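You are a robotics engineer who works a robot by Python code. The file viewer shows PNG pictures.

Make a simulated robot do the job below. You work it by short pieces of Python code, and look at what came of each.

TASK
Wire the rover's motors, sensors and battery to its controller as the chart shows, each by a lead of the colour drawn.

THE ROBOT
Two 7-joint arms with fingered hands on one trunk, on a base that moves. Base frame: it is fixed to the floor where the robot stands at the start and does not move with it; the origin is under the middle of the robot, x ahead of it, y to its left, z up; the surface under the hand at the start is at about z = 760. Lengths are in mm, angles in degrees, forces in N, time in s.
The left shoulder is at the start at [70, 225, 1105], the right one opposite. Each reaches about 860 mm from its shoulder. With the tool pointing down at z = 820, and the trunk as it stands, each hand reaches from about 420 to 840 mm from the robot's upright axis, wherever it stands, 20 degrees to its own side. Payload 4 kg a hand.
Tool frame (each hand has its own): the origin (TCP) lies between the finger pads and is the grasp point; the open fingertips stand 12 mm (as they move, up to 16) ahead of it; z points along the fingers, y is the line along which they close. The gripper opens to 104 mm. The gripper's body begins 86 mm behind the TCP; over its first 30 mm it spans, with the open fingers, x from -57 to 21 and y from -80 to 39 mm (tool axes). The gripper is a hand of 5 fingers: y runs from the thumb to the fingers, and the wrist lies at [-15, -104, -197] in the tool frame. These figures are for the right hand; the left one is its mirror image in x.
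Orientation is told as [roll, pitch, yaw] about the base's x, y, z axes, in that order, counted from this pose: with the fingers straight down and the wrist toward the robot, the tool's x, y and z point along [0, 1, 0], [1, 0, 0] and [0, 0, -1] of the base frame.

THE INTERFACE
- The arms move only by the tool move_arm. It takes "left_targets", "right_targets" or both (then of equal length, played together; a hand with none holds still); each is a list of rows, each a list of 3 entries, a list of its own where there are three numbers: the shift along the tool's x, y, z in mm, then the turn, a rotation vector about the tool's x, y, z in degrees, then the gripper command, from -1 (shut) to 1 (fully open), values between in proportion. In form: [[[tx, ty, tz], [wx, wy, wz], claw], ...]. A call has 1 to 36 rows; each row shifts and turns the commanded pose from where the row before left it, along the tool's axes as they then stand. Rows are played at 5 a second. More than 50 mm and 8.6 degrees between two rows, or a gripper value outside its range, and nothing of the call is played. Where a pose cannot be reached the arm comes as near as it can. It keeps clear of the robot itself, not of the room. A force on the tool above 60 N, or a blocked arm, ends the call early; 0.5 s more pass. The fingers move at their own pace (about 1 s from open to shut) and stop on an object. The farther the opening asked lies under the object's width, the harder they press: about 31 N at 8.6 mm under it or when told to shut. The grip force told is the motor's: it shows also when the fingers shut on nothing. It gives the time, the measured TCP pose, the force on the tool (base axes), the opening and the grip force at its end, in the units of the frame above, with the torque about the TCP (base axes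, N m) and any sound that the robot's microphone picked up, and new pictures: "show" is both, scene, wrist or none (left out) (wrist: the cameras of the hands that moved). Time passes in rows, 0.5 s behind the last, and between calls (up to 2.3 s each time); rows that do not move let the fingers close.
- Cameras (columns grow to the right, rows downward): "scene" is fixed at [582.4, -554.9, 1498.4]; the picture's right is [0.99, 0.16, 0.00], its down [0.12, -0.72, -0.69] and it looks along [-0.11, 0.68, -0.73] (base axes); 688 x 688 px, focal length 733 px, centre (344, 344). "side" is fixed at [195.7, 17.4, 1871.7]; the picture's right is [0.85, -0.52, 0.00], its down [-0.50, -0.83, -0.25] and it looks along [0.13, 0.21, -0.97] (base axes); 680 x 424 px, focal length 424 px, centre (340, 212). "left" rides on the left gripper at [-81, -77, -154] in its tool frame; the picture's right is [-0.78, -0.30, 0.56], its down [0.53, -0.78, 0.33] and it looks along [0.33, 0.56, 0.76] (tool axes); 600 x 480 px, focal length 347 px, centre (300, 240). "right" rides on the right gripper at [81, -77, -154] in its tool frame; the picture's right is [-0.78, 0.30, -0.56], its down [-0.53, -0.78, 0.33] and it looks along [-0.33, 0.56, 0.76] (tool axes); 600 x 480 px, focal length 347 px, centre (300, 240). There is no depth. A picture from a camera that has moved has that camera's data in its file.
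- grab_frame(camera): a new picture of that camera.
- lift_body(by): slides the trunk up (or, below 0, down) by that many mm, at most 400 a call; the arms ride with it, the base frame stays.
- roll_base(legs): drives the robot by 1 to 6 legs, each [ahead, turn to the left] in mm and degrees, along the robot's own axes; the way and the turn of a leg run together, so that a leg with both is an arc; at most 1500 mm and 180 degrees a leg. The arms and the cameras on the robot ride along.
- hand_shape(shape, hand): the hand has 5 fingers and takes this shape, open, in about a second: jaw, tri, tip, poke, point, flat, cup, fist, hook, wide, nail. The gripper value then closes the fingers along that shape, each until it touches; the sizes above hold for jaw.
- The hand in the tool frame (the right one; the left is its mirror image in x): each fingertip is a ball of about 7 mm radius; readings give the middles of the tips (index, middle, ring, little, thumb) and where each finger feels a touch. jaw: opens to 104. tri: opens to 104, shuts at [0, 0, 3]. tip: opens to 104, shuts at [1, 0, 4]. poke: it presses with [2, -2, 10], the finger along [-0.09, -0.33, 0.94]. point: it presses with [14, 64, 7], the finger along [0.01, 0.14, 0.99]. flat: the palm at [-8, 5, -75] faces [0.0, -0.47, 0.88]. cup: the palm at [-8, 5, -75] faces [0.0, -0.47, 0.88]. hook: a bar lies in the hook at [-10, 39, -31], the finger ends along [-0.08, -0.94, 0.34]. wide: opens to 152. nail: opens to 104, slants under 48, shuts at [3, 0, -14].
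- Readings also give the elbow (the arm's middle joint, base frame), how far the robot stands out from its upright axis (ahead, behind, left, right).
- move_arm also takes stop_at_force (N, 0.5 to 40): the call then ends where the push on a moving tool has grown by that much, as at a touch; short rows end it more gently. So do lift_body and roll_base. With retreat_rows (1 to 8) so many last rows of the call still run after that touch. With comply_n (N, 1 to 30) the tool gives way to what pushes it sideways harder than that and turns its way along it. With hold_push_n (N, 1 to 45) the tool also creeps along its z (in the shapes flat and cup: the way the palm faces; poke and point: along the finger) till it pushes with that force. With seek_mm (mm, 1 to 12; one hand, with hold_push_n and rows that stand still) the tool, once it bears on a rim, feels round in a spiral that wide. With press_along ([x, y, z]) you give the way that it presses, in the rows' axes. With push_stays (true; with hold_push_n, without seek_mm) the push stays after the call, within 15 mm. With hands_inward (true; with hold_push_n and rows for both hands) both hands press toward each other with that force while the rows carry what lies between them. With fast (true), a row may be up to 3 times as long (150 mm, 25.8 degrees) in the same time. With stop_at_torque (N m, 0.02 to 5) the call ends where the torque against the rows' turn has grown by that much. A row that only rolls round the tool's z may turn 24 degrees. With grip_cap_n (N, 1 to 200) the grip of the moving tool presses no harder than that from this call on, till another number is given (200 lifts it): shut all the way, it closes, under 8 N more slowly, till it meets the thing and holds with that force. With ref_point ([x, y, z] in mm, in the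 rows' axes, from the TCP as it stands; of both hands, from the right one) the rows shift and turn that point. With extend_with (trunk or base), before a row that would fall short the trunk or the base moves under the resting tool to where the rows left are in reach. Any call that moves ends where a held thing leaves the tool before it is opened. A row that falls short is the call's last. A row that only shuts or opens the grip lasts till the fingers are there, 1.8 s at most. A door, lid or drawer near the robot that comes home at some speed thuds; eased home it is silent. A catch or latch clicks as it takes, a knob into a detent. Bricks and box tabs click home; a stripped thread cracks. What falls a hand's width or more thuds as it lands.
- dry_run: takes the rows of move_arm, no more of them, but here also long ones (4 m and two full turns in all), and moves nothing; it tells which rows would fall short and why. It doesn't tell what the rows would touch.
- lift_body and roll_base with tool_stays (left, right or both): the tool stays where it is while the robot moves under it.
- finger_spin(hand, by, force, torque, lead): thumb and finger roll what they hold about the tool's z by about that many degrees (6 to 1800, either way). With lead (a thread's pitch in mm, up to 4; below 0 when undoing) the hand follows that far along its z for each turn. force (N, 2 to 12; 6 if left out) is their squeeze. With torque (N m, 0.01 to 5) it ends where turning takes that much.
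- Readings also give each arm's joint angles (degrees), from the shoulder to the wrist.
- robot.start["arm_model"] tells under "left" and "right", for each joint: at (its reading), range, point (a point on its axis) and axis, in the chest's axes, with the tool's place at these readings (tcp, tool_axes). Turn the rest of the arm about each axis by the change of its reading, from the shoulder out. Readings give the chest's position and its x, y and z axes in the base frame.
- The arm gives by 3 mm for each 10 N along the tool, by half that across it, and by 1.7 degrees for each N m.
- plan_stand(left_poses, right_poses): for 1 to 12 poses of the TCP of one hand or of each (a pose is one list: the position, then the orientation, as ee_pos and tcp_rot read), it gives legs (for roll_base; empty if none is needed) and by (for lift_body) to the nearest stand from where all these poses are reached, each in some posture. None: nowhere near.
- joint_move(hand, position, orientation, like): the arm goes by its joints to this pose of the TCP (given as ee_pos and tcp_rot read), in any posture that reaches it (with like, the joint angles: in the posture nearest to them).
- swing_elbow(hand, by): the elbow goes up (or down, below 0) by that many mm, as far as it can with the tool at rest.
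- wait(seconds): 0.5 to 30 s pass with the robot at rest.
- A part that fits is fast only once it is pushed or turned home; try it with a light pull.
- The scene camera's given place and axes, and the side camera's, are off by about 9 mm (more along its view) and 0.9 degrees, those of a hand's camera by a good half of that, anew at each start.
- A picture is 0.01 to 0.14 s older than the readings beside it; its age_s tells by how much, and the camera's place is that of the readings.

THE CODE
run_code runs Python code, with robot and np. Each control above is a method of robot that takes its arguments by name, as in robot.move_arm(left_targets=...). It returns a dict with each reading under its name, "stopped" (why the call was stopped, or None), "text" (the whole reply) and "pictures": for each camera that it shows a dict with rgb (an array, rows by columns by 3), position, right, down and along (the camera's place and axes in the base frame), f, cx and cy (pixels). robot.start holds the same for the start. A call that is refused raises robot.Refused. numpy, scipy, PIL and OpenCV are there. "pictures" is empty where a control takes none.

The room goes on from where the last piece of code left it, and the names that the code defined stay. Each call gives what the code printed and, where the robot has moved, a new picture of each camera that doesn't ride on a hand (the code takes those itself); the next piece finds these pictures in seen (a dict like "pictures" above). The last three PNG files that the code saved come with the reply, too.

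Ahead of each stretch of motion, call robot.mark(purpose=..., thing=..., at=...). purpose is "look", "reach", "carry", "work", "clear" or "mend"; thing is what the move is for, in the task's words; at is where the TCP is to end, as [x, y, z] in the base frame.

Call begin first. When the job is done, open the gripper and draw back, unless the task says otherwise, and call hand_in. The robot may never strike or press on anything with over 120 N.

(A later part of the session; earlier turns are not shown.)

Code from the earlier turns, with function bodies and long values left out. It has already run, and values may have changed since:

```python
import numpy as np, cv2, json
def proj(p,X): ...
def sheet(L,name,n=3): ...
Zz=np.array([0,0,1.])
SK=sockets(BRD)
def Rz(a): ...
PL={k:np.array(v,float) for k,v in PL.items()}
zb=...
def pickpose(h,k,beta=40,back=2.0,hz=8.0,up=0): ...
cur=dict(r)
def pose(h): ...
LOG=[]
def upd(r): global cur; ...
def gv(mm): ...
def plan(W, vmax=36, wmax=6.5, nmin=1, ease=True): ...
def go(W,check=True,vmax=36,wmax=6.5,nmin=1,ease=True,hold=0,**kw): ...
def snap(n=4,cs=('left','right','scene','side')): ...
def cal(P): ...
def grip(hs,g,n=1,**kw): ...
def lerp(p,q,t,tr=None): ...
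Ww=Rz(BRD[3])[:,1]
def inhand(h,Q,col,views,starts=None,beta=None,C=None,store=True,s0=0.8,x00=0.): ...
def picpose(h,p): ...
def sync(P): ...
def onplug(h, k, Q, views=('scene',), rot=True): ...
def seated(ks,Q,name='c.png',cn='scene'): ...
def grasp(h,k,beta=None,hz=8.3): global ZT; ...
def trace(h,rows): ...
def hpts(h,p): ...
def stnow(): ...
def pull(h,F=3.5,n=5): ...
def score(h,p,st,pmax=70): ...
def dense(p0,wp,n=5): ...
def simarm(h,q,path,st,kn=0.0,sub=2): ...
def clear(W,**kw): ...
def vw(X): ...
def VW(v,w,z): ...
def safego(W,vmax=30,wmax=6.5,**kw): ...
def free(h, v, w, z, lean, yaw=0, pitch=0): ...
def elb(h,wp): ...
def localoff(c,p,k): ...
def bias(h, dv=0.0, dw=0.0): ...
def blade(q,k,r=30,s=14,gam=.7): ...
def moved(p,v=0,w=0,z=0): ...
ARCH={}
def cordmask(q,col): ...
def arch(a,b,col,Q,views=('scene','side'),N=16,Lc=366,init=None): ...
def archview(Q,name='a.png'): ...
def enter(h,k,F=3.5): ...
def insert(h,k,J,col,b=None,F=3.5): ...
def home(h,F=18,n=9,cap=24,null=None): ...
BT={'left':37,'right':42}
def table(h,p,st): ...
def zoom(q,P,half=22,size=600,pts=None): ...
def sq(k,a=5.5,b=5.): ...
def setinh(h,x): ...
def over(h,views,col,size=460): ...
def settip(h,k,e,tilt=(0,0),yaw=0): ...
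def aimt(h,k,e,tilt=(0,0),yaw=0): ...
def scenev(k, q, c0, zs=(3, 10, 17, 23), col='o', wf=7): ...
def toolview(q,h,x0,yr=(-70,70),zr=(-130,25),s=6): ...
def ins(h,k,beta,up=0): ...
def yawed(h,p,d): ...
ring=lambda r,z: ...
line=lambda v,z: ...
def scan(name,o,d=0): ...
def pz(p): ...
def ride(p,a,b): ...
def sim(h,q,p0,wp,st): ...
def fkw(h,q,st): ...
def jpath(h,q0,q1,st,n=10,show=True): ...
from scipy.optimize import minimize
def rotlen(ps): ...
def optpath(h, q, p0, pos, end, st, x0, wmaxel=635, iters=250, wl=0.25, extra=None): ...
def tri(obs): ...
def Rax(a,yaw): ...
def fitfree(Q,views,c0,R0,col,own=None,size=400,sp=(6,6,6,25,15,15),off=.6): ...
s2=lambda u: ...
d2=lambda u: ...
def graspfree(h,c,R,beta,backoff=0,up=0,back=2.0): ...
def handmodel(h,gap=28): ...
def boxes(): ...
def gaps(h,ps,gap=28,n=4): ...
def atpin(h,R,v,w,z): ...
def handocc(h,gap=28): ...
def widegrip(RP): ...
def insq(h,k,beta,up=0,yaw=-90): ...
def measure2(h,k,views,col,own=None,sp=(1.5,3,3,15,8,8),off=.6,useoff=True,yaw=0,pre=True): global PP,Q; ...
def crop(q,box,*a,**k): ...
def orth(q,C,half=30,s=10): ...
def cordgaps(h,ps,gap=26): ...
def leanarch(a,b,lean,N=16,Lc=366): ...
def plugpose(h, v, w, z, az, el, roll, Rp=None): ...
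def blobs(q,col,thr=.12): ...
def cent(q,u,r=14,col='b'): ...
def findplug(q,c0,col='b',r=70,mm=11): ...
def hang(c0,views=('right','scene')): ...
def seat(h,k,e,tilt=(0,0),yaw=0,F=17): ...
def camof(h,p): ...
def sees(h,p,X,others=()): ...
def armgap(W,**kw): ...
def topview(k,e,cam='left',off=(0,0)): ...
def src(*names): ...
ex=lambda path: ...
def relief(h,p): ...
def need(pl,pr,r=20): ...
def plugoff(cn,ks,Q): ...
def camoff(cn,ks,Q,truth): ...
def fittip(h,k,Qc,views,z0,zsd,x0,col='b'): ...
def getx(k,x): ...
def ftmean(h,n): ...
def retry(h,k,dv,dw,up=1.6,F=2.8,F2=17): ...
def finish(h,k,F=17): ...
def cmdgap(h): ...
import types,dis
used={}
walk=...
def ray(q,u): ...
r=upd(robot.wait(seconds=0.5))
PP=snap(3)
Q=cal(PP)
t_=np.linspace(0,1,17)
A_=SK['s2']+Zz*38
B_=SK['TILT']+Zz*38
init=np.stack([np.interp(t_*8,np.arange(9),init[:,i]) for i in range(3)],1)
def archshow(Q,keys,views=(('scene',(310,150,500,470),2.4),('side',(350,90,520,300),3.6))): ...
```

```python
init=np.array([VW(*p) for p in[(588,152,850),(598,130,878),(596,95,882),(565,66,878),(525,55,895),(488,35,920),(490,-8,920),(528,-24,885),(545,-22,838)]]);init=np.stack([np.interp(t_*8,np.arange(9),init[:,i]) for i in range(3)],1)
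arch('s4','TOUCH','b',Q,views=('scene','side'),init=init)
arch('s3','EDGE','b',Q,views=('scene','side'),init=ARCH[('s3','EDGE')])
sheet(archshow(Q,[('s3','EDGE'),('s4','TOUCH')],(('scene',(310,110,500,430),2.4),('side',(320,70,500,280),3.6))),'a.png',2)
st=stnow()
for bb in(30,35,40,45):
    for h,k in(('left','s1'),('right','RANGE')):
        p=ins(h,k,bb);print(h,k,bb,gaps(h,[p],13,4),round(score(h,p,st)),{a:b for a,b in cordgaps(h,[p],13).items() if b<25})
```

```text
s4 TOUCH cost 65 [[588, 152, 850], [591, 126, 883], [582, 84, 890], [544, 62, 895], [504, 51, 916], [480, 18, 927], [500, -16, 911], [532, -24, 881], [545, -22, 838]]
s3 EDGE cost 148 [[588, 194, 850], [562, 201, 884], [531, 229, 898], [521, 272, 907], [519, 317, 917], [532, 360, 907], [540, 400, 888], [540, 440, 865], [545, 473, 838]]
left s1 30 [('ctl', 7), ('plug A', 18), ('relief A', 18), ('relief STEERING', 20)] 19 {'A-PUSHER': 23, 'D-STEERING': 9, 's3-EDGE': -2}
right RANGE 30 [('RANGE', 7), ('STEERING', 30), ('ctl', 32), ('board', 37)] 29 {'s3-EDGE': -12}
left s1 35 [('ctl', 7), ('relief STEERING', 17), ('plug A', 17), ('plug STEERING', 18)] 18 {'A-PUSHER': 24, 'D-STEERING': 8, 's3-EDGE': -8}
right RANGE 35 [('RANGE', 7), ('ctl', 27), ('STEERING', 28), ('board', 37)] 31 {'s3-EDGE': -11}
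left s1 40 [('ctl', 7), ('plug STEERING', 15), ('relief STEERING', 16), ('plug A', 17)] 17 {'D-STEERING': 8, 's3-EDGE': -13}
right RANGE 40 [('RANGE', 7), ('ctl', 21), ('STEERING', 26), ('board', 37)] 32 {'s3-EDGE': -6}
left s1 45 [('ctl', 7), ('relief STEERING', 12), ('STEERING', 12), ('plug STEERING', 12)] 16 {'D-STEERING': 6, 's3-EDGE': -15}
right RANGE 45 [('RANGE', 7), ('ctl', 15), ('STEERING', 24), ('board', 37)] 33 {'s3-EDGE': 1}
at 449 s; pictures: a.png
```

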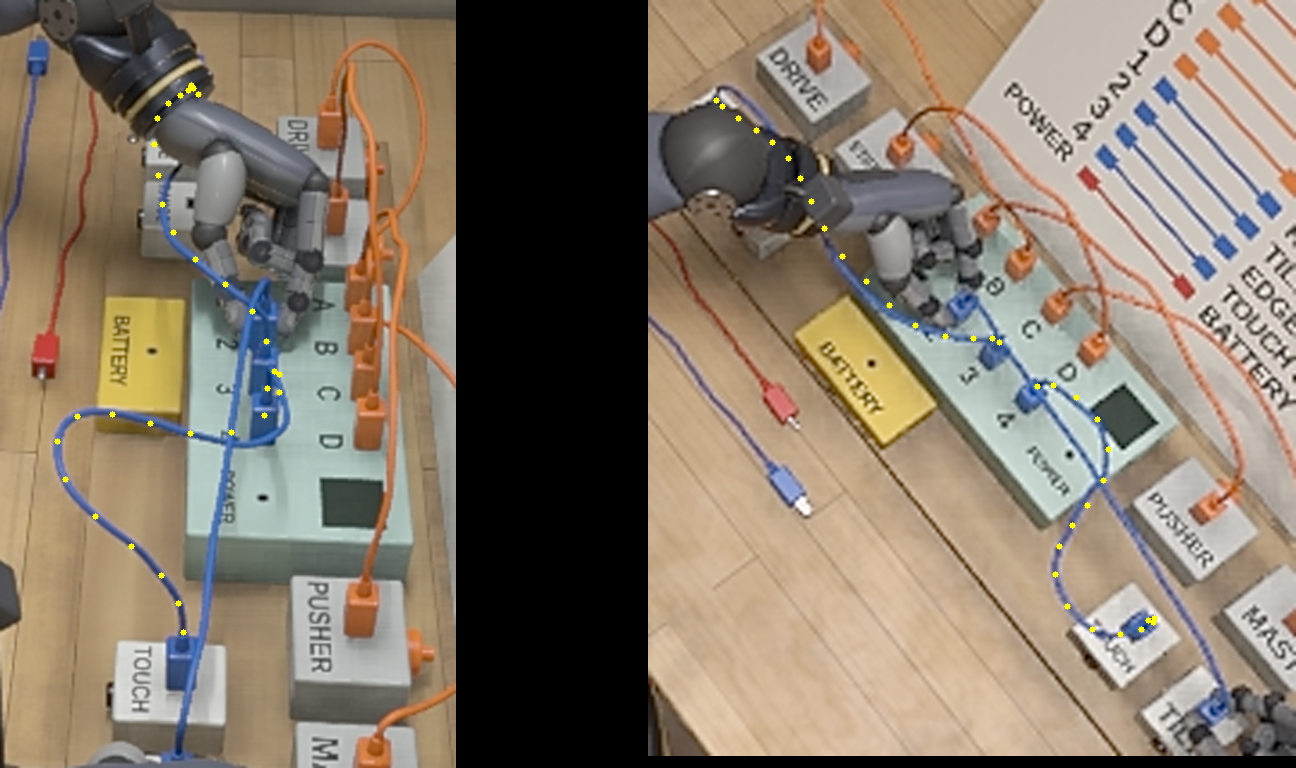

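```python
pl0,pr0=pose('left'),pose('right')
WL=[moved(pl0,-1,15,15),moved(pl0,-8,28,55),moved(pl0,-20,45,105)]
WR=[moved(pr0,0,-15,15),moved(pr0,-25,-28,40),moved(pr0,-70,-30,60)]
a_,b_=dense(pl0,WL,4),dense(pr0,WR,4)
print(gaps('left',a_[1:],26),cordgaps('left',a_[3:]));print(gaps('right',b_[1:],26),cordgaps('right',b_[3:]))
robot.mark(purpose='clear',thing='blue lead 2 - TILT sensor',at=WL[-1][0].tolist())
grip(['left','right'],gv(26))
r=go({'left':WL,'right':WR},vmax=14,stop_at_force=2.5);print(r.get('heard'))
Q=cal(snap(3));seated(['s2','TILT','s3','EDGE','s4','TOUCH'],Q)
```

```text
[('plug s2', 5), ('relief s2', 11), ('relief A', 15), ('ctl', 16)] {'C-MAST': 65, 's4-TOUCH': 96, 'B-DRIVE': 33, 'A-PUSHER': 17, 'D-STEERING': 10, 's3-EDGE': -15, 's2-TILT': 20}
[('plug TILT', 5), ('relief TILT', 10), ('TILT', 18), ('MAST', 33)] {'C-MAST': 62, 's4-TOUCH': 82, 'B-DRIVE': 350, 'A-PUSHER': 137, 'D-STEERING': 269, 's3-EDGE': 299, 's2-TILT': 14}
t 451.4 stopped None {"left joints allow a turn about the tool's z of": [30.0, -50.0], "right joints allow a turn about the tool's z of": [120.0, -30.0], 'robot x, y, heading': [-10.3, 309.9, -5.6], 'chest position': [-9.3, 308.7, 1231.0]}
  left [563.0, 293.3, 830.0] [-46.2, 0.0, 8.3] F [-0.5, -0.3, 0.6] gap 27.5 0.0 q [12, 12, -24, 95, 22, -44, 53] el [170, 580, 915] {'left_mean force': [0.66, 0.22, 0.39]}
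  right [553.3, -44.2, 818.6] [45.4, 2.3, 1.7] F [-0.1, 0.5, -0.3] gap 25.9 0.1 q [42, 50, -59, 60, 129, -43, -22] el [172, -177, 1072] {'right_mean force': [-0.1, 0.49, 0.17]}
t 456.8 stopped None {"left joints allow a turn about the tool's z of": [40.0, -70.0], "right joints allow a turn about the tool's z of": [160.0, -70.0], 'robot x, y, heading': [-10.3, 309.9, -5.6], 'chest position': [-9.2, 308.7, 1231.0]}
  left [540.6, 336.4, 935.2] [-46.3, 0.0, 8.3] F [0.1, 0.0, -0.7] gap 27.5 0.1 q [12, 19, -18, 115, 27, -62, 58] el [178, 621, 927] {}
  right [484.0, -85.6, 881.9] [44.9, 1.7, 1.6] F [0.3, 0.7, 0.2] gap 25.9 0.1 q [34, 68, -54, 79, 133, -41, -19] el [97, -227, 1124] {}
None
s2 gap under body -0.2, v -0.1
TILT gap under body 0.0, v -0.1
s3 gap under body 0.1, v 0.0
EDGE gap under body 0.0, v 0.5
s4 gap under body 0.0, v 0.0
TOUCH gap under body -0.4, v 0.1
at 457 s; pictures: scene, side, c.png
```

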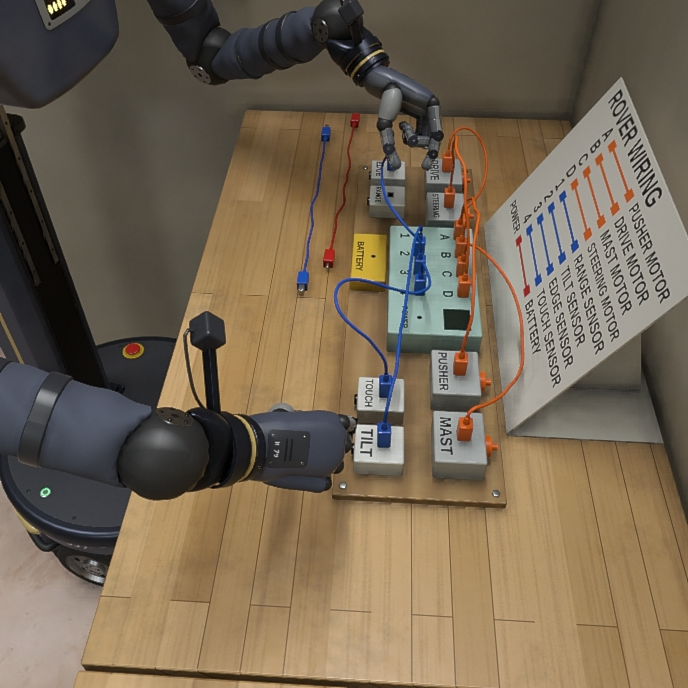

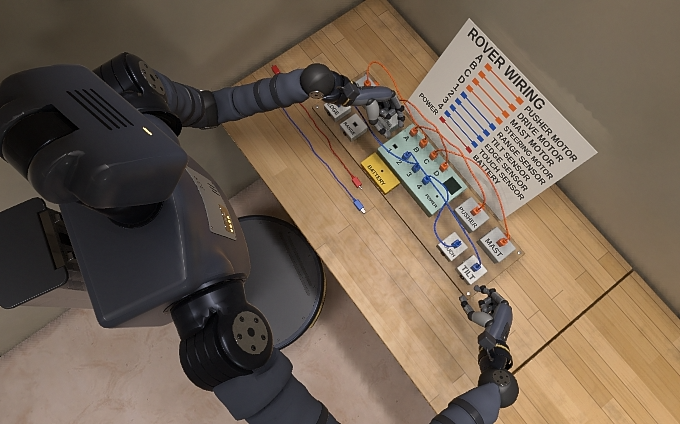

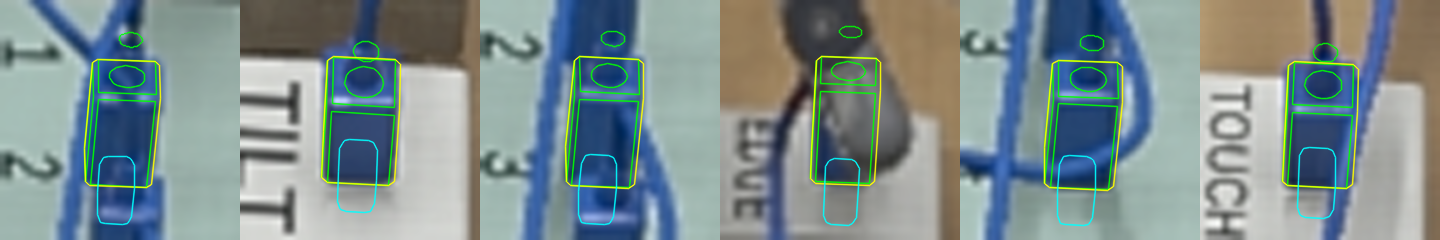

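```python
st=stnow();ZT=zb
hl,hr=pickpose('left','B2L',40,hz=7.2,up=22),pickpose('right','B2R',42,hz=7.2,up=22)
print({k:vw(v) for k,v in hpts('left',hl).items()},{k:vw(v) for k,v in hpts('right',hr).items()})
ex=lambda path:max(0,12-min(cordgaps('left',path[1::2]).values()))*2
wl_,x=optpath('left',cur['left_joint angles'],pose('left'),[(530,380,965),(455,540,900)],[hl],st,np.array([20,0,0,-25,0,0.]),wmaxel=640,iters=200,extra=ex)
wr_=[free('right',410,-10,890,15),free('right',405,130,860,-22),hr]
print('R',sim('right',cur['right_joint angles'],pose('right'),wr_,st))
W={'left':[w+(gv(24),) for w in wl_],'right':[w+(gv(24),) for w in wr_]}
a_,b_=dense(pose('left'),wl_,4),dense(pose('right'),wr_,4)
print(gaps('left',a_,26),cordgaps('left',a_));print(gaps('right',b_,26),cordgaps('right',b_))
print(clear(W,vmax=32),armgap(W,vmax=32))
for x_ in simarm('left',cur['left_joint angles'],a_,st,sub=1): print(x_[0].round().astype(int).tolist(),vw(x_[1]),round(x_[2]))
for x_ in simarm('right',cur['right_joint angles'],b_,st,sub=1): print(x_[0].round().astype(int).tolist(),vw(x_[1]),round(x_[2]))
```

```text
{'cam': [342, 447, 833], 'wr': [319, 484, 932], 'pin': [421, 629, 792], 'lit': [435, 625, 851], 'heel': [412, 571, 899], 'kn': [457, 570, 842]} {'cam': [333, 394, 840], 'wr': [312, 353, 936], 'pin': [418, 216, 792], 'lit': [432, 218, 851], 'heel': [407, 270, 901], 'kn': [452, 275, 844]}
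cost 41 [-13.  23.  61. -47.   4.  32.] rot 160 (32, 16) [-23.  20. -12. 120. -45. -81.  18.]
R (622, -2, array([  47.01123025,   -0.59660671, -102.88858776,   88.89096573,
          0.77417513, -117.24567722,   61.86784218]))
[('table', 23), ('board', 76), ('EDGE', 84), ('relief EDGE', 94)] {'C-MAST': 158, 's4-TOUCH': 173, 'B-DRIVE': 117, 'A-PUSHER': 94, 'D-STEERING': 38, 's3-EDGE': 20, 's2-TILT': 106}
[('table', 23), ('bat', 37), ('board', 39), ('relief TILT', 67)] {'C-MAST': 149, 's4-TOUCH': 25, 'B-DRIVE': 187, 'A-PUSHER': 183, 'D-STEERING': 187, 's3-EDGE': 70, 's2-TILT': 65}
27 rows; cam-cam 55 wr-wr 131 cam-other 120 pin-pin [424, 422, 421, 419, 415, 413, 415, 415, 413] 413
   left cam zmin 833 wall gap hand 98 elbow 1 margin 16 q end [-21, 27, -18, 120, -42, -86, 23] el [72, 672, 946]
   right cam zmin 840 wall gap hand 314 elbow 623 margin -2 q end [43, 0, -99, 89, -5, -117, 57] el [269, 50, 989]
False [402, 399, 396, 380, 352, 324, 296, 270, 246, 224, 204, 188, 171, 154, 139, 125, 112, 101, 91, 74, 59, 51, 41, 27, 15, 9, 7]
[6, 16, -22, 125, -2, -66, 65] [199, 588, 916] 19
[1, 11, -28, 128, -32, -68, 68] [162, 566, 906] 16
[-4, 7, -34, 125, -61, -68, 74] [130, 545, 902] 19
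[-6, 4, -37, 117, -86, -72, 82] [115, 531, 901] 27
[-10, 6, -34, 122, -83, -73, 69] [96, 547, 904] 22
[-13, 8, -31, 125, -80, -76, 57] [80, 561, 908] 19
[-16, 10, -28, 126, -77, -78, 46] [68, 576, 912] 18
[-19, 12, -25, 126, -75, -81, 37] [58, 591, 918] 18
[-21, 14, -22, 126, -68, -81, 32] [51, 605, 923] 18
[-22, 16, -18, 125, -60, -80, 27] [47, 618, 928] 19
[-23, 18, -15, 123, -52, -81, 23] [48, 630, 932] 21
[-23, 20, -12, 120, -45, -81, 18] [51, 641, 936] 24
[37, 73, -60, 93, 119, -32, -7] [61, -246, 1147] 45
[43, 76, -68, 104, 96, -27, 14] [55, -250, 1166] 40
[47, 77, -73, 115, 67, -29, 40] [55, -251, 1172] 29
[47, 75, -73, 124, 47, -39, 55] [62, -250, 1166] 20
[47, 67, -74, 129, 32, -57, 64] [99, -238, 1133] 15
[47, 55, -77, 131, 22, -75, 67] [146, -211, 1096] 13
[48, 43, -82, 130, 15, -92, 67] [195, -168, 1062] 14
[49, 30, -87, 125, 9, -106, 66] [237, -113, 1037] 9
[49, 22, -92, 118, 6, -110, 65] [258, -74, 1025] 5
[49, 14, -96, 109, 3, -114, 64] [273, -34, 1016] 1
[48, 7, -99, 100, 2, -116, 63] [281, 8, 1009] -1
[47, -1, -103, 89, 1, -117, 62] [284, 51, 1003] -2
at 457 s; pictures: scene, side
```

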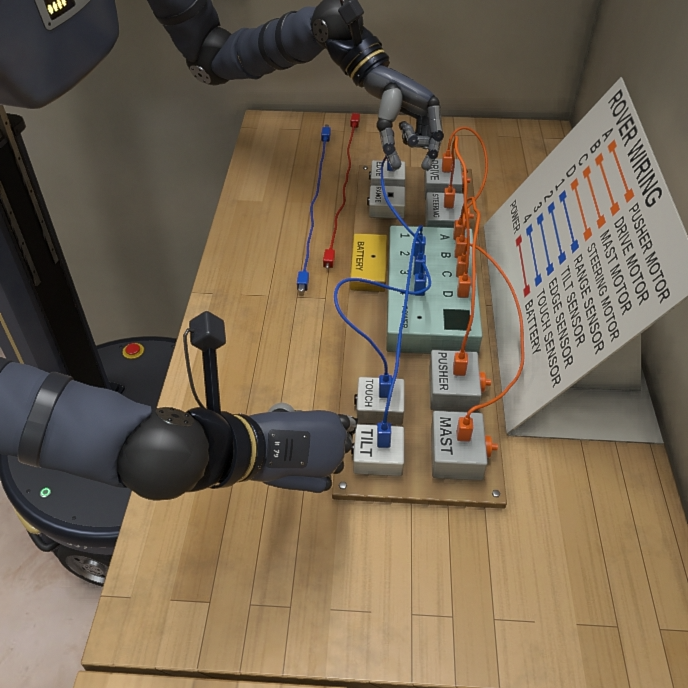

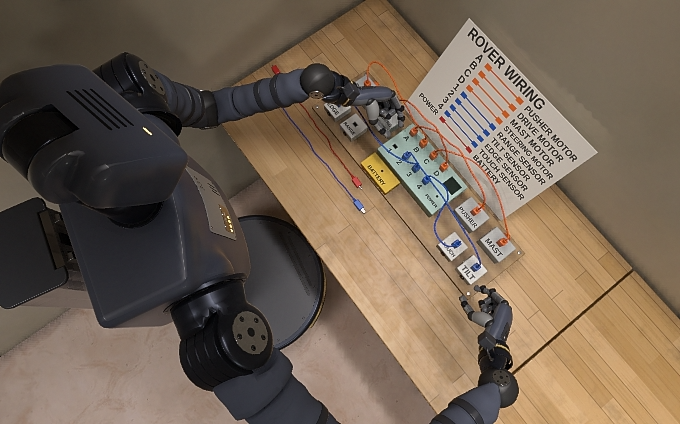

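```python
import time
BT['right']=45
hr=pickpose('right','B2R',45,hz=7.2,up=22)
table('right',hr,st);table('left',hl,st)
def opt2(h,pos,end,x0,wmaxel=635,mmin=14,iters=200,wl=.25,cg=12,n=7,fixpos=True,extra=None):
    q,p0,st=cur[h+'_joint angles'],pose(h),stnow();k=len(pos)
    def mk(x): return [free(h,*(np.array(pp)+(0 if fixpos else x[3*k+3*i:3*k+3*i+3])),*x[3*i:3*i+3]) for i,pp in enumerate(pos)]+list(end)
    def cost(x):
        wp=mk(x);path=dense(p0,wp,n);o=simarm(h,q,path,st,sub=1);ew=max(e[1]@Ww for e in o);mg=min(e[2] for e in o)
        hw=max(max(X['wr']@Ww+45,X['cam']@Ww+25) for X in (hpts(h,p) for p in path))
        c=max(ew-wmaxel,0)+3*max(mmin-mg,0)+wl*rotlen([p0]+wp)+max(hw-715,0)+max(900-min(e[1][2] for e in o),0)*.5
        if cg is not None: c+=2*max(0,cg-min(cordgaps(h,path[2::3]).values()))
        return c+(extra(path) if extra else 0)
    r=minimize(cost,x0,method='Nelder-Mead',options=dict(maxfev=iters,initial_simplex=np.vstack([x0,x0+np.eye(len(x0))*20])))
    wp=mk(r.x);o=simarm(h,q,dense(p0,wp,10),st,sub=2)
    print(h,'cost',round(r.fun),r.x.round(),'rot',round(rotlen([p0]+wp)),'elbow w max',round(max(e[1]@Ww for e in o)),'margin',round(min(e[2] for e in o)),o[-1][0].round(),vw(o[-1][1]));return wp,r.x
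t0=time.time()
wl_,xl=opt2('left',[(530,380,965),(455,540,900)],[hl],x,iters=150);print(time.time()-t0)
wr_,xr=opt2('right',[(405,-10,890),(400,130,860)],[hr],np.array([15,0,20,-22,0,20.]),iters=150);print(time.time()-t0)
```

```text
right -30.0 [-11, -22, -38, 91, -75, -74, 12] m 1 el [31, 213, 931] r 96
   right -15.0 [-3, -14, -47, 91, -66, -84, 16] m 9 el [59, 167, 914] r 146
   right 0.0 [5, -8, -56, 91, -56, -94, 21] m 15 el [95, 125, 908] r 198
   right 15.0 [14, -3, -66, 91, -45, -102, 28] m 13 el [138, 89, 914] r 249
   right 30.0 [24, 1, -77, 91, -32, -109, 37] m 6 el [184, 62, 931] r 296
   right 45.0 [34, 2, -88, 91, -18, -114, 48] m 1 el [230, 46, 958] r 336
   right 60.0 [45, 1, -99, 91, -2, -116, 60] m -1 el [273, 41, 994] r 368
   right 75.0 [55, -1, -110, 91, 13, -115, 72] m 0 el [310, 49, 1035] r 390
   right 90.0 [64, -6, -120, 91, 28, -111, 84] m 4 el [339, 67, 1079] r 400
   left -30.0 [-20, -25, 19, 120, -54, -43, -17] m -2 el [20, 400, 942] r 91
   left -15.0 [-24, -13, 9, 120, -54, -54, -6] m 10 el [8, 467, 928] r 159
   left 0.0 [-25, -1, 1, 120, -52, -65, 3] m 22 el [13, 536, 923] r 228
   left 15.0 [-24, 12, -7, 120, -48, -75, 12] m 24 el [32, 603, 928] r 295
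   left 30.0 [-21, 24, -16, 120, -43, -84, 21] m 24 el [65, 662, 942] r 357
   left 45.0 [-16, 36, -27, 120, -37, -93, 32] m 22 el [109, 711, 965] r 412
   left 60.0 [-7, 47, -41, 120, -28, -100, 43] m 15 el [162, 745, 995] r 459
   left 75.0 [9, 55, -62, 120, -19, -105, 56] m 10 el [220, 762, 1029] r 496
   left 90.0 [31, 58, -88, 120, -8, -108, 69] m 7 el [279, 761, 1066] r 522
left cost 38 [ -3.  19.  55. -40.   7.  35.] rot 152 elbow w max 639 margin 14 [-23.  19. -12. 120. -45. -81.  18.] [50, 639, 935]
15.934919118881226
right cost 38 [  9.  -4.  31. -20.  -1.  44.] rot 128 elbow w max 175 margin 8 [ -5. -15. -45.  91. -68. -83.  15.] [53, 175, 916]
31.986976385116577
at 457 s; pictures: none, as the robot has not moved
```

```python
for pa,pb in[(10,15),(15,22),(20,28),(24,33)]:
    wr_=[free('right',405,-10,890,12,0,pa),free('right',400,130,860,-21,0,pb),hr]
    o=simarm('right',cur['right_joint angles'],dense(pose('right'),wr_,10),st,sub=2);print(pa,pb,round(min(e[2] for e in o)),o[-1][0].round(),vw(o[-1][1]),round(rotlen([pose('right')]+wr_)))
    W={'left':[w+(gv(24),) for w in wl_],'right':[w+(gv(24),) for w in wr_]}
    print(clear(W,vmax=32),armgap(W,vmax=32)[-8:],cordgaps('right',dense(pose('right'),wr_,5))['s4','TOUCH'] if 0 else cordgaps('right',dense(pose('right'),wr_,5)))
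```

```text
10 15 7 [  20.   -0.  -73.   91.  -37. -107.   34.] [166, 72, 923] 96
25 rows; cam-cam 59 wr-wr 139 cam-other 125 pin-pin [424, 422, 421, 419, 415, 415, 415, 414, 413] 413
   left cam zmin 833 wall gap hand 98 elbow 13 margin 13 q end [-22, 24, -16, 120, -43, -84, 21] el [63, 660, 942]
   right cam zmin 849 wall gap hand 317 elbow 601 margin 6 q end [20, 0, -72, 91, -37, -107, 33] el [165, 72, 923]
True [79, 66, 54, 41, 30, 20, 14, 11] {'C-MAST': 149, 's4-TOUCH': 37, 'B-DRIVE': 187, 'A-PUSHER': 187, 'D-STEERING': 192, 's3-EDGE': 72, 's2-TILT': 66}
15 22 8 [  20.   -0.  -73.   91.  -37. -107.   34.] [167, 71, 924] 103
25 rows; cam-cam 59 wr-wr 139 cam-other 125 pin-pin [424, 422, 421, 419, 415, 415, 415, 414, 413] 413
   left cam zmin 833 wall gap hand 98 elbow 13 margin 13 q end [-22, 24, -16, 120, -43, -84, 21] el [63, 660, 942]
   right cam zmin 849 wall gap hand 317 elbow 600 margin 7 q end [20, 0, -72, 91, -37, -107, 33] el [164, 73, 922]
True [82, 70, 56, 43, 31, 21, 14, 11] {'C-MAST': 150, 's4-TOUCH': 42, 'B-DRIVE': 187, 'A-PUSHER': 187, 'D-STEERING': 192, 's3-EDGE': 72, 's2-TILT': 67}
20 28 9 [  16.   -2.  -68.   91.  -43. -104.   30.] [146, 84, 916] 109
25 rows; cam-cam 59 wr-wr 139 cam-other 125 pin-pin [424, 422, 421, 419, 415, 415, 415, 414, 413] 413
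   left cam zmin 833 wall gap hand 98 elbow 13 margin 13 q end [-22, 24, -16, 120, -43, -84, 21] el [63, 660, 942]
   right cam zmin 849 wall gap hand 317 elbow 590 margin 7 q end [16, -2, -69, 91, -42, -104, 30] el [148, 83, 917]
True [87, 73, 59, 45, 32, 21, 14, 11] {'C-MAST': 150, 's4-TOUCH': 46, 'B-DRIVE': 187, 'A-PUSHER': 187, 'D-STEERING': 192, 's3-EDGE': 72, 's2-TILT': 67}
24 33 9 [  6.  -7. -58.  91. -54. -96.  22.] [102, 119, 908] 116
26 rows; cam-cam 59 wr-wr 139 cam-other 125 pin-pin [424, 423, 421, 419, 415, 415, 416, 414, 413] 413
   left cam zmin 833 wall gap hand 98 elbow 12 margin 13 q end [-22, 24, -16, 120, -43, -84, 21] el [63, 661, 942]
   right cam zmin 849 wall gap hand 317 elbow 555 margin 8 q end [7, -6, -58, 91, -54, -96, 23] el [103, 118, 908]
True [83, 69, 56, 43, 31, 20, 14, 11] {'C-MAST': 150, 's4-TOUCH': 47, 'B-DRIVE': 187, 'A-PUSHER': 187, 'D-STEERING': 192, 's3-EDGE': 72, 's2-TILT': 67}
at 457 s; pictures: scene, side
```

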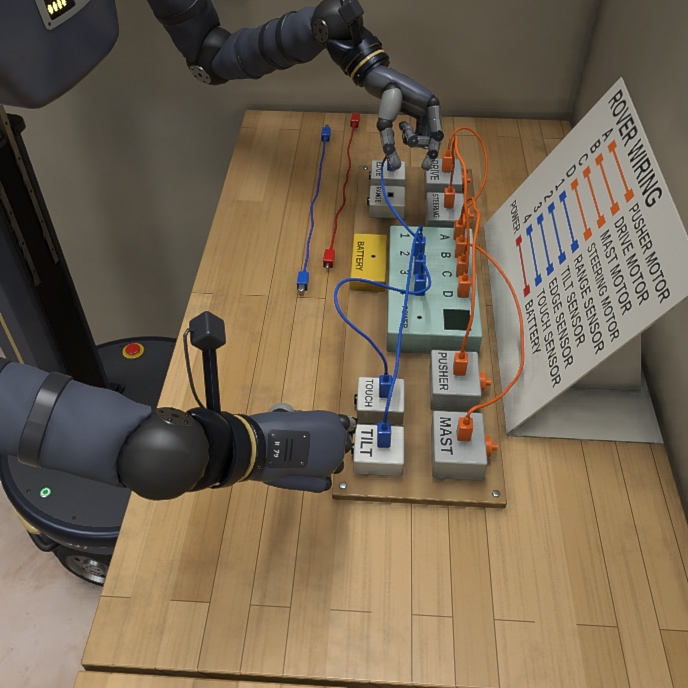

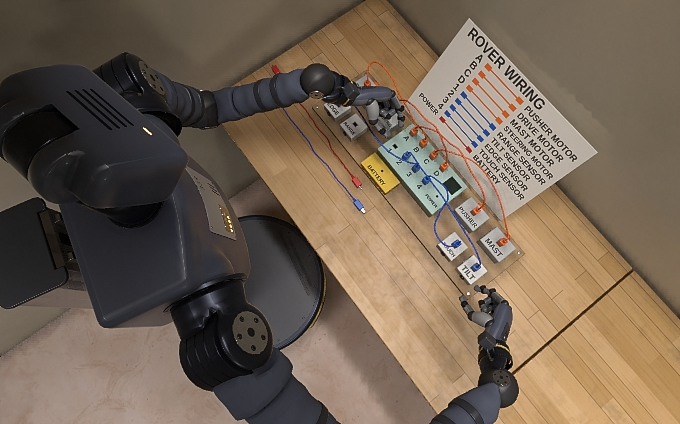

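```python
for h in('left','right'):
    rows=[]
    for e in LOG:
        if h+'_elbow' in e and 'chest position' in e:
            d=Rz(-e['robot x, y, heading'][2])@(np.array(e[h+'_elbow'])-np.array(e['chest position']));rows.append((round(np.hypot(*d[:2])),d.round().astype(int).tolist(),np.round(e[h+'_joint angles']).astype(int).tolist(),round(e['t'])))
    rows.sort(key=lambda r_:r_[0]);last=None;n_=0
    for r_ in rows:
        if last is None or np.abs(np.array(r_[1])-last).max()>15: print(h,r_);last=np.array(r_[1]);n_+=1
        if n_>9:break
W={'left':[w+(gv(24),) for w in wl_],'right':[w+(gv(24),) for w in [free('right',405,-10,890,12,0,12),free('right',400,130,860,-21,0,17),hr]]}
rows=plan(W,vmax=32);T_=trace('left',rows['left'])
for x_ in simarm('left',cur['left_joint angles'],T_,st)[::2]: print(x_[0].round().astype(int).tolist(),vw(x_[1]),round(np.hypot(*(x_[1][:2]-st[:2]))))
```

```text
left (236, [126, 200, -324], [8, -1, -57, 88, -50, -98, 31], 150)
left (263, [106, 241, -328], [4, 5, -47, 84, -50, -89, 37], 53)
left (268, [19, 267, -325], [-12, 10, -44, 104, -58, -88, 31], 9)
left (272, [107, 250, -328], [3, 7, -47, 91, -50, -91, 33], 51)
left (283, [26, 282, -320], [-11, 12, -33, 100, -89, -72, 59], 203)
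left (299, [46, 295, -324], [-7, 14, -28, 117, -42, -51, 65], 200)
left (304, [93, 290, -325], [1, 13, -28, 118, -34, -52, 54], 313)
left (305, [-67, 298, -296], [-28, 14, -20, 107, -57, -65, 30], 110)
left (305, [96, 289, -325], [2, 13, -29, 119, -34, -52, 53], 288)
left (307, [-16, 306, -311], [-19, 15, -14, 132, -27, -80, 8], 97)
right (206, [83, -189, -326], [0, -3, -58, 91, -59, -102, 32], 205)
right (237, [103, -214, -331], [3, -2, 16, 86, 27, -10, -15], 270)
right (247, [72, -236, -330], [-2, 5, -63, 88, -53, -100, 44], 110)
right (299, [95, -284, -323], [2, 13, -50, 121, -38, -104, 29], 96)
right (339, [247, -233, -276], [31, 4, -63, 99, 14, -60, 78], 365)
right (347, [291, -189, -240], [42, -3, -76, 74, 14, -42, 88], 370)
right (350, [324, -132, -191], [51, -13, -67, 15, 96, -12, 6], 140)
right (355, [313, -167, -214], [47, -7, -61, 32, 44, -14, 50], 132)
right (359, [326, -150, -196], [52, -10, -76, 21, 87, -10, 25], 141)
right (360, [98, -346, -307], [1, 22, -14, 131, 42, -69, 32], 262)
[11, 18, -19, 117, 22, -63, 59] [229, 597, 926] 357
[9, 15, -22, 123, 3, -66, 62] [212, 582, 918] 335
[5, 13, -26, 127, -17, -67, 64] [187, 571, 910] 312
[0, 11, -29, 128, -36, -65, 67] [157, 565, 905] 292
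[-5, 10, -32, 127, -57, -63, 72] [127, 565, 904] 279
[-9, 11, -34, 124, -75, -64, 79] [107, 571, 906] 277
[-11, 11, -33, 128, -72, -69, 65] [96, 574, 908] 277
[-15, 13, -30, 131, -71, -74, 55] [78, 591, 913] 288
[-18, 15, -27, 131, -71, -79, 48] [62, 608, 921] 303
[-21, 17, -24, 130, -67, -82, 40] [55, 622, 928] 316
[-22, 20, -19, 129, -56, -83, 32] [52, 642, 936] 336
[-22, 23, -16, 124, -47, -84, 25] [57, 656, 941] 350
[-22, 24, -16, 120, -43, -84, 21] [63, 660, 942] 355
at 457 s; pictures: none, as the robot has not moved
```

```python
wr_=[free('right',405,-10,890,12,0,12),free('right',400,130,860,-21,0,17),hr]
def trial(h,wp,other,vmax=32):
    rows=plan({h:wp,('left' if h=='right' else 'right'):other},vmax=vmax);o=simarm(h,cur[h+'_joint angles'],trace(h,rows[h]),stnow())
    return round(max(e[1]@Ww for e in o)),round(min(e[2] for e in o)),round(min(e[0][1] for e in o)),o[-1][0].round().astype(int).tolist(),round(rotlen([pose(h)]+wp)),len(o)
for xx in([-3,19,55,-40,7,35],[-3,19,55,-45,7,45],[-8,19,60,-45,7,45],[-3,10,55,-45,0,45],[-3,25,55,-45,15,45],[0,10,45,-45,5,48]):
    wp=[free('left',530,380,965,*xx[:3]),free('left',455,540,900,*xx[3:]),hl];print(xx,trial('left',wp,wr_),min(cordgaps('left',dense(pose('left'),wp,5)).values()))
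```

```text
[-3, 19, 55, -40, 7, 35] (662, 13, 10, [-22, 24, -16, 120, -43, -84, 21], 151, 25) 21
[-3, 19, 55, -45, 7, 45] (654, 16, 10, [-22, 23, -15, 120, -44, -83, 20], 160, 27) 21
[-8, 19, 60, -45, 7, 45] (655, 17, 9, [-22, 23, -15, 120, -44, -83, 20], 163, 27) 20
[-3, 10, 55, -45, 0, 45] (657, 15, 14, [-22, 23, -15, 120, -44, -83, 20], 159, 26) 20
[-3, 25, 55, -45, 15, 45] (651, 16, 7, [-22, 22, -14, 120, -44, -82, 19], 162, 27) 21
[0, 10, 45, -45, 5, 48] (690, 13, 17, [-19, 31, -21, 120, -40, -89, 27], 154, 26) 21
at 457 s; pictures: none, as the robot has not moved
```

```python
wl_=[free('left',530,380,965,-3,22,55),free('left',455,540,900,-45,10,45),hl]
W={'left':[w+(gv(24),) for w in wl_[:2]],'right':[w+(gv(24),) for w in wr_[:2]]}
robot.mark(purpose='reach',thing='blue lead for 1 - RANGE sensor',at=hl[0].tolist())
safego(W,vmax=32)
W={'left':[hl],'right':[hr]}
print(vw(np.array(cur['left_elbow'])),clear(W,vmax=24),armgap(W,vmax=24))
```

```text
19 rows; cam-cam 136 wr-wr 220 cam-other 126 pin-pin [424, 423, 422, 421, 420, 417, 414, 413, 414, 416] 416
   left cam zmin 906 wall gap hand 179 elbow 76 margin 16 q end [-19, 12, -27, 122, -84, -83, 55] el [55, 593, 919]
   right cam zmin 955 wall gap hand 441 elbow 775 margin 7 q end [25, 31, -76, 128, -26, -98, 57] el [142, -102, 968]
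t 461.7 stopped None {"left joints allow a turn about the tool's z of": [280.0, -80.0], "right joints allow a turn about the tool's z of": [80.0, -300.0], 'robot x, y, heading': [-10.3, 309.9, -5.6], 'chest position': [-9.3, 308.8, 1231.5]}
  left [399.8, 578.8, 902.5] [35.1, -44.0, 19.2] F [-0.9, 0.4, -0.6] gap 25.1 0.0 q [-17, 16, -30, 122, -82, -88, 56] el [12, 617, 920] {}
  right [384.9, 168.4, 862.6] [-21.0, -17.2, 5.5] F [-0.1, -0.6, 0.6] gap 24.2 0.1 q [26, 32, -77, 128, -26, -98, 58] el [153, -91, 970] {}
9 rows; cam-cam 59 wr-wr 139 cam-other 119 pin-pin [415, 414, 414, 413, 413, 413, 412, 413, 413] 413
   left cam zmin 833 wall gap hand 98 elbow -1 margin 20 q end [-21, 27, -18, 120, -42, -86, 24] el [73, 674, 947]
   right cam zmin 849 wall gap hand 317 elbow 601 margin 7 q end [20, 0, -73, 91, -37, -107, 34] el [166, 72, 924]
[69, 613, 920] False [53, 50, 48, 45, 35, 26, 18, 13, 11]
at 462 s; pictures: scene, side
```

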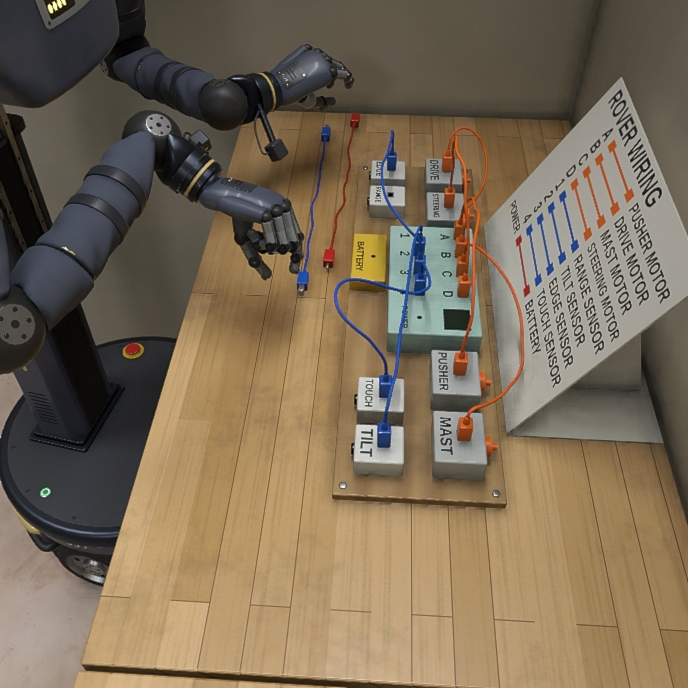

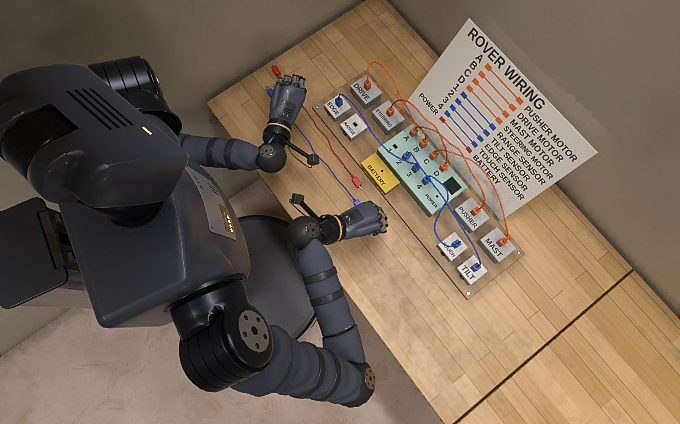

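```python
mid_r=lerp(pose('right'),hr,.5)
best=[]
for pos in[(440,590,850),(430,620,850),(415,600,850),(450,560,850)]:
    for ln in(-45,-55,-65):
        for yw in(-10,5,20):
            for pt in(10,25,40):
                wp=[free('left',*pos,ln,yw,pt),hl];t_=trial('left',wp,[mid_r,hr],24);best.append((t_[0]+.4*t_[4],pos,ln,yw,pt,t_,min(hpts('left',p)['cam'][2] for p in dense(pose('left'),wp,3)).round()))
best.sort(key=lambda b_:b_[0])
for b_ in best[:8]: print(b_)
table('left',pose('left'),stnow())
```

```text
(668.4, (450, 560, 850), -65, 20, 10, (640, 13, 4, [-23, 20, -12, 120, -45, -81, 18], 71, 13), np.float64(833.0))
(671.8, (450, 560, 850), -55, 20, 10, (647, 14, 5, [-22, 21, -13, 120, -45, -82, 19], 62, 12), np.float64(833.0))
(672.4, (440, 590, 850), -65, 20, 10, (644, 13, 8, [-23, 20, -13, 120, -45, -81, 18], 71, 13), np.float64(833.0))
(673.4, (450, 560, 850), -65, 5, 10, (649, 21, 11, [-22, 21, -14, 120, -45, -82, 19], 61, 13), np.float64(833.0))
(673.4, (450, 560, 850), -65, 20, 25, (647, 15, 5, [-22, 21, -13, 120, -45, -82, 19], 66, 12), np.float64(833.0))
(674.4, (415, 600, 850), -65, 20, 10, (646, 13, 9, [-22, 21, -13, 120, -45, -82, 19], 71, 13), np.float64(833.0))
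(675.8, (440, 590, 850), -55, 20, 10, (651, 16, 10, [-22, 22, -14, 120, -44, -82, 20], 62, 11), np.float64(833.0))
(676.0, (450, 560, 850), -55, 5, 10, (656, 21, 13, [-22, 23, -15, 120, -44, -83, 20], 50, 12), np.float64(833.0))
   left -30.0 [-28, -14, -9, 123, -99, -53, 56] m 9 el [-15, 458, 941] r 153
   left -15.0 [-25, -2, -17, 123, -92, -66, 55] m 21 el [7, 523, 925] r 215
   left 0.0 [-21, 10, -25, 123, -85, -79, 55] m 21 el [44, 583, 920] r 276
   left 15.0 [-14, 21, -34, 123, -79, -93, 57] m 21 el [92, 634, 925] r 334
   left 30.0 [-5, 31, -46, 123, -72, -106, 61] m 9 el [150, 672, 941] r 386
   left 45.0 [8, 38, -61, 123, -63, -118, 66] m -3 el [211, 695, 966] r 432
   left 60.0 [23, 43, -80, 123, -51, -130, 75] m -15 el [274, 701, 998] r 468
   left 75.0 [41, 43, -99, 123, -35, -139, 89] m -24 el [332, 690, 1036] r 494
   left 90.0 [57, 39, -118, 123, -13, -145, 109] m -30 el [383, 663, 1077] r 508
at 462 s; pictures: none, as the robot has not moved
```

```python
for pos,o_,fr in[((445,580,850),(-60,12,8),.3),((440,595,850),(-60,14,8),.3),((435,605,845),(-60,15,8),.35)]:
    W={'left':[free('left',*pos,*o_),hl],'right':[lerp(pose('right'),hr,fr),hr]}
    print(clear(W,vmax=24),armgap(W,vmax=24))
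```

```text
12 rows; cam-cam 59 wr-wr 139 cam-other 109 pin-pin [416, 417, 418, 420, 421, 423, 425, 426, 423, 418, 414, 413] 413
   left cam zmin 833 wall gap hand 98 elbow 24 margin 18 q end [-22, 21, -14, 120, -45, -82, 19] el [56, 649, 939]
   right cam zmin 849 wall gap hand 317 elbow 603 margin 6 q end [21, 0, -73, 91, -36, -107, 34] el [168, 70, 925]
True [52, 47, 44, 42, 41, 40, 41, 39, 37, 32, 16, 11]
12 rows; cam-cam 59 wr-wr 139 cam-other 118 pin-pin [419, 424, 428, 432, 435, 437, 439, 440, 435, 425, 417, 413] 413
   left cam zmin 833 wall gap hand 98 elbow 22 margin 17 q end [-22, 22, -14, 120, -44, -82, 19] el [57, 651, 939]
   right cam zmin 849 wall gap hand 317 elbow 603 margin 6 q end [21, 0, -73, 91, -36, -107, 34] el [168, 70, 925]
True [54, 54, 53, 53, 52, 52, 52, 50, 46, 37, 18, 11]
12 rows; cam-cam 59 wr-wr 139 cam-other 119 pin-pin [420, 428, 434, 438, 442, 444, 445, 445, 439, 427, 418, 413] 413
   left cam zmin 833 wall gap hand 98 elbow 21 margin 17 q end [-22, 22, -14, 120, -44, -83, 20] el [58, 652, 940]
   right cam zmin 849 wall gap hand 317 elbow 603 margin 6 q end [21, 0, -73, 91, -36, -107, 34] el [168, 70, 925]
True [56, 57, 57, 57, 56, 55, 53, 51, 47, 38, 19, 11]
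at 462 s; pictures: scene, side
```

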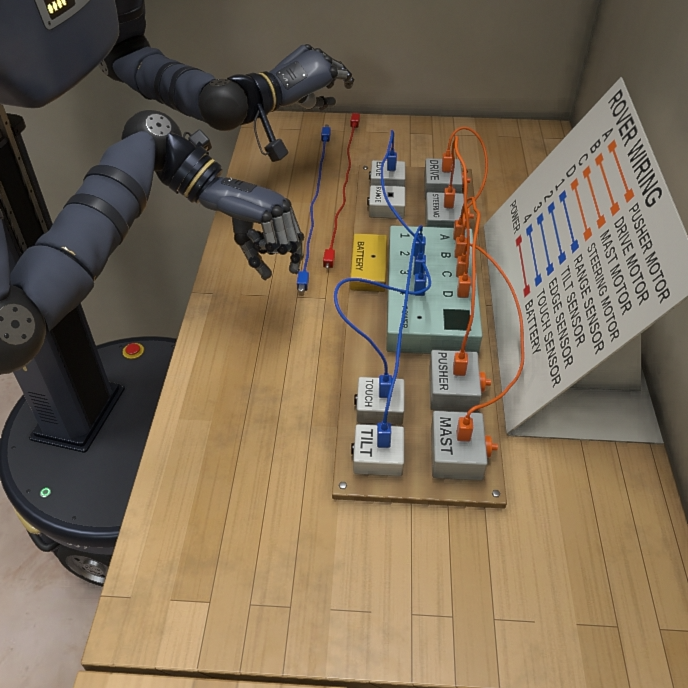

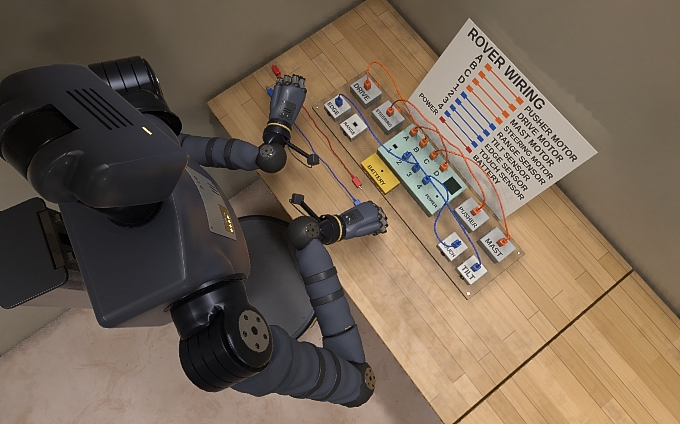

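```python
W={'left':[free('left',443,586,850,-60,12,8),hl],'right':[lerp(pose('right'),hr,.35),hr]}
safego(W,vmax=24,hold=1);print(vw(np.array(cur['left_elbow'])))
PP=snap(3);sync(PP);Q=cal(PP)
sheet(onplug('left','B2L',Q,())+onplug('right','B2R',Q,()),'a.png',2)
```

```text
12 rows; cam-cam 59 wr-wr 139 cam-other 110 pin-pin [417, 419, 421, 422, 424, 425, 426, 427, 424, 419, 415, 413] 413
   left cam zmin 833 wall gap hand 98 elbow 23 margin 18 q end [-22, 22, -14, 120, -44, -82, 19] el [56, 650, 939]
   right cam zmin 849 wall gap hand 317 elbow 602 margin 6 q end [21, 0, -73, 91, -36, -107, 34] el [168, 71, 924]
t 464.8 stopped None {"left joints allow a turn about the tool's z of": [270.0, -120.0], "right joints allow a turn about the tool's z of": [20.0, -160.0], 'robot x, y, heading': [-10.3, 309.9, -5.6], 'chest position': [-9.4, 308.8, 1231.5]}
  left [360.1, 662.7, 794.3] [50.1, 0.0, 6.1] F [0.0, -1.0, -0.2] gap 25.1 0.2 q [-22, 22, -14, 120, -45, -82, 20] el [-3, 653, 940] {}
  right [396.2, 255.1, 793.4] [-45.2, 0.2, 6.2] F [-0.4, 1.4, -0.8] gap 24.2 0.0 q [30, 2, -83, 91, -24, -112, 43] el [205, 72, 950] {}
[57, 651, 940]
B2L was [360.4 667.6  96.2] now [360.2 667.6  95.5] hand offset [-0.2 -0.  -0.3]
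B2R was [396.3 252.4 -83.7] now [396.3 253.1 -86.1] hand offset [-0.   0.4  0.8]
at 465 s; pictures: scene, side, a.png
```

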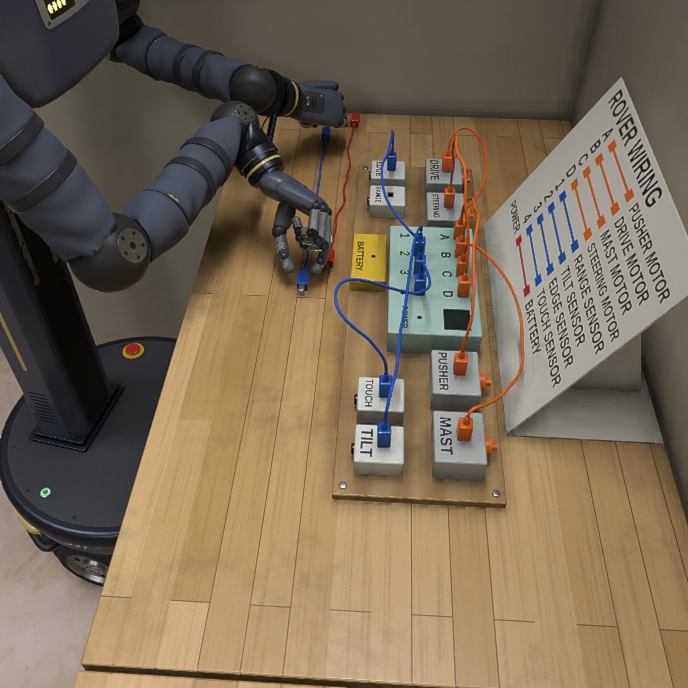

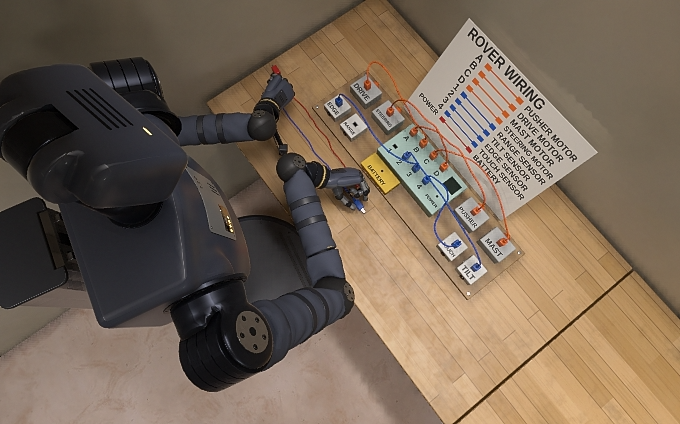

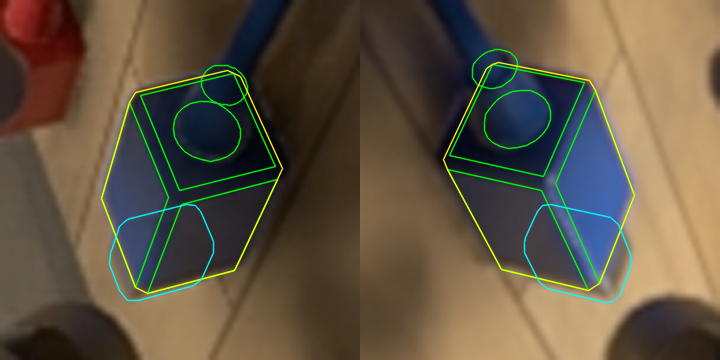

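```python
W={'left':[grasp('left','B2L',40,7.2)],'right':[yawed('right',grasp('right','B2R',45,7.2),1.5)]}
print(clear(W,vmax=9))
robot.mark(purpose='reach',thing='blue lead for 1 - RANGE sensor',at=W['left'][0][0].tolist())
go(W,vmax=9,stop_at_force=5)
grip(['left','right'],-1.0,grip_cap_n=13)
PP=snap(2,('left','right'));sync(PP);Q=cal(PP)
sheet(inhand('left',Q,'b',['left'],beta=40)+inhand('right',Q,'b',['right'],beta=45),'a.png',2)
```

```text
5 rows; cam-cam 58 wr-wr 138 cam-other 124 pin-pin [412, 412, 412, 412, 412] 412
   left cam zmin 811 wall gap hand 98 elbow 23 margin 25 q end [-22, 22, -15, 116, -45, -79, 23] el [55, 650, 939]
   right cam zmin 828 wall gap hand 315 elbow 601 margin 4 q end [21, 0, -75, 87, -35, -106, 38] el [171, 72, 926]
True
t 466.4 stopped None {"left joints allow a turn about the tool's z of": [270.0, -120.0], "right joints allow a turn about the tool's z of": [20.0, -150.0], 'robot x, y, heading': [-10.3, 309.9, -5.6], 'chest position': [-9.3, 308.9, 1231.5]}
  left [360.3, 664.6, 770.4] [50.2, -0.1, 5.6] F [-0.6, -1.1, 0.4] gap 25.1 0.2 q [-22, 21, -15, 116, -46, -79, 22] el [-6, 649, 936] {}
  right [395.9, 256.2, 771.3] [-44.7, 0.2, 5.3] F [0.1, -0.2, 1.3] gap 24.2 0.1 q [29, 1, -83, 87, -24, -110, 46] el [197, 76, 942] {}
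t 467.7 stopped None {"left joints allow a turn about the tool's z of": [270.0, -120.0], "right joints allow a turn about the tool's z of": [20.0, -150.0], 'robot x, y, heading': [-10.3, 309.9, -5.6], 'chest position': [-9.3, 309.0, 1231.5]}
  left [360.3, 664.6, 770.4] [50.2, -0.1, 5.6] F [-0.6, 0.0, 0.7] gap 13.9 6.1 q [-22, 21, -15, 116, -46, -79, 22] el [-4, 653, 939] {'left_mean force': [0.17, 0.27, 0.87], 'left_touch': [[-0.5, 7.6, 5.2], None, None, None, [0.6, -10.2, 1.4]]}
  right [396.2, 256.2, 771.5] [-44.7, 0.2, 5.3] F [-0.1, 0.1, -0.1] gap 12.9 12.9 q [29, 1, -83, 87, -24, -110, 46] el [197, 76, 942] {'right_mean force': [0.05, -0.11, 0.0], 'right_touch': [[0.9, 6.4, 4.1], None, None, None, [0.8, -9.8, 2.5]]}
left ['left'] cost 0.143 [-0.2, 0.5, -0.0, -0.2, 0.0, -2.3, 0.6] sd [0.7, 0.4, 0.2, 2.1, 1.2, 2.1, 0.4] tip [353.4, 695.5, 767.4]
right ['right'] cost 0.247 [-0.2, 0.1, -0.8, 0.4, 1.1, -0.4, 0.5] sd [0.6, 0.3, 0.3, 1.7, 0.7, 1.5, 0.3] tip [396.8, 227.4, 768.1]
at 468 s; pictures: scene, side, a.png
```

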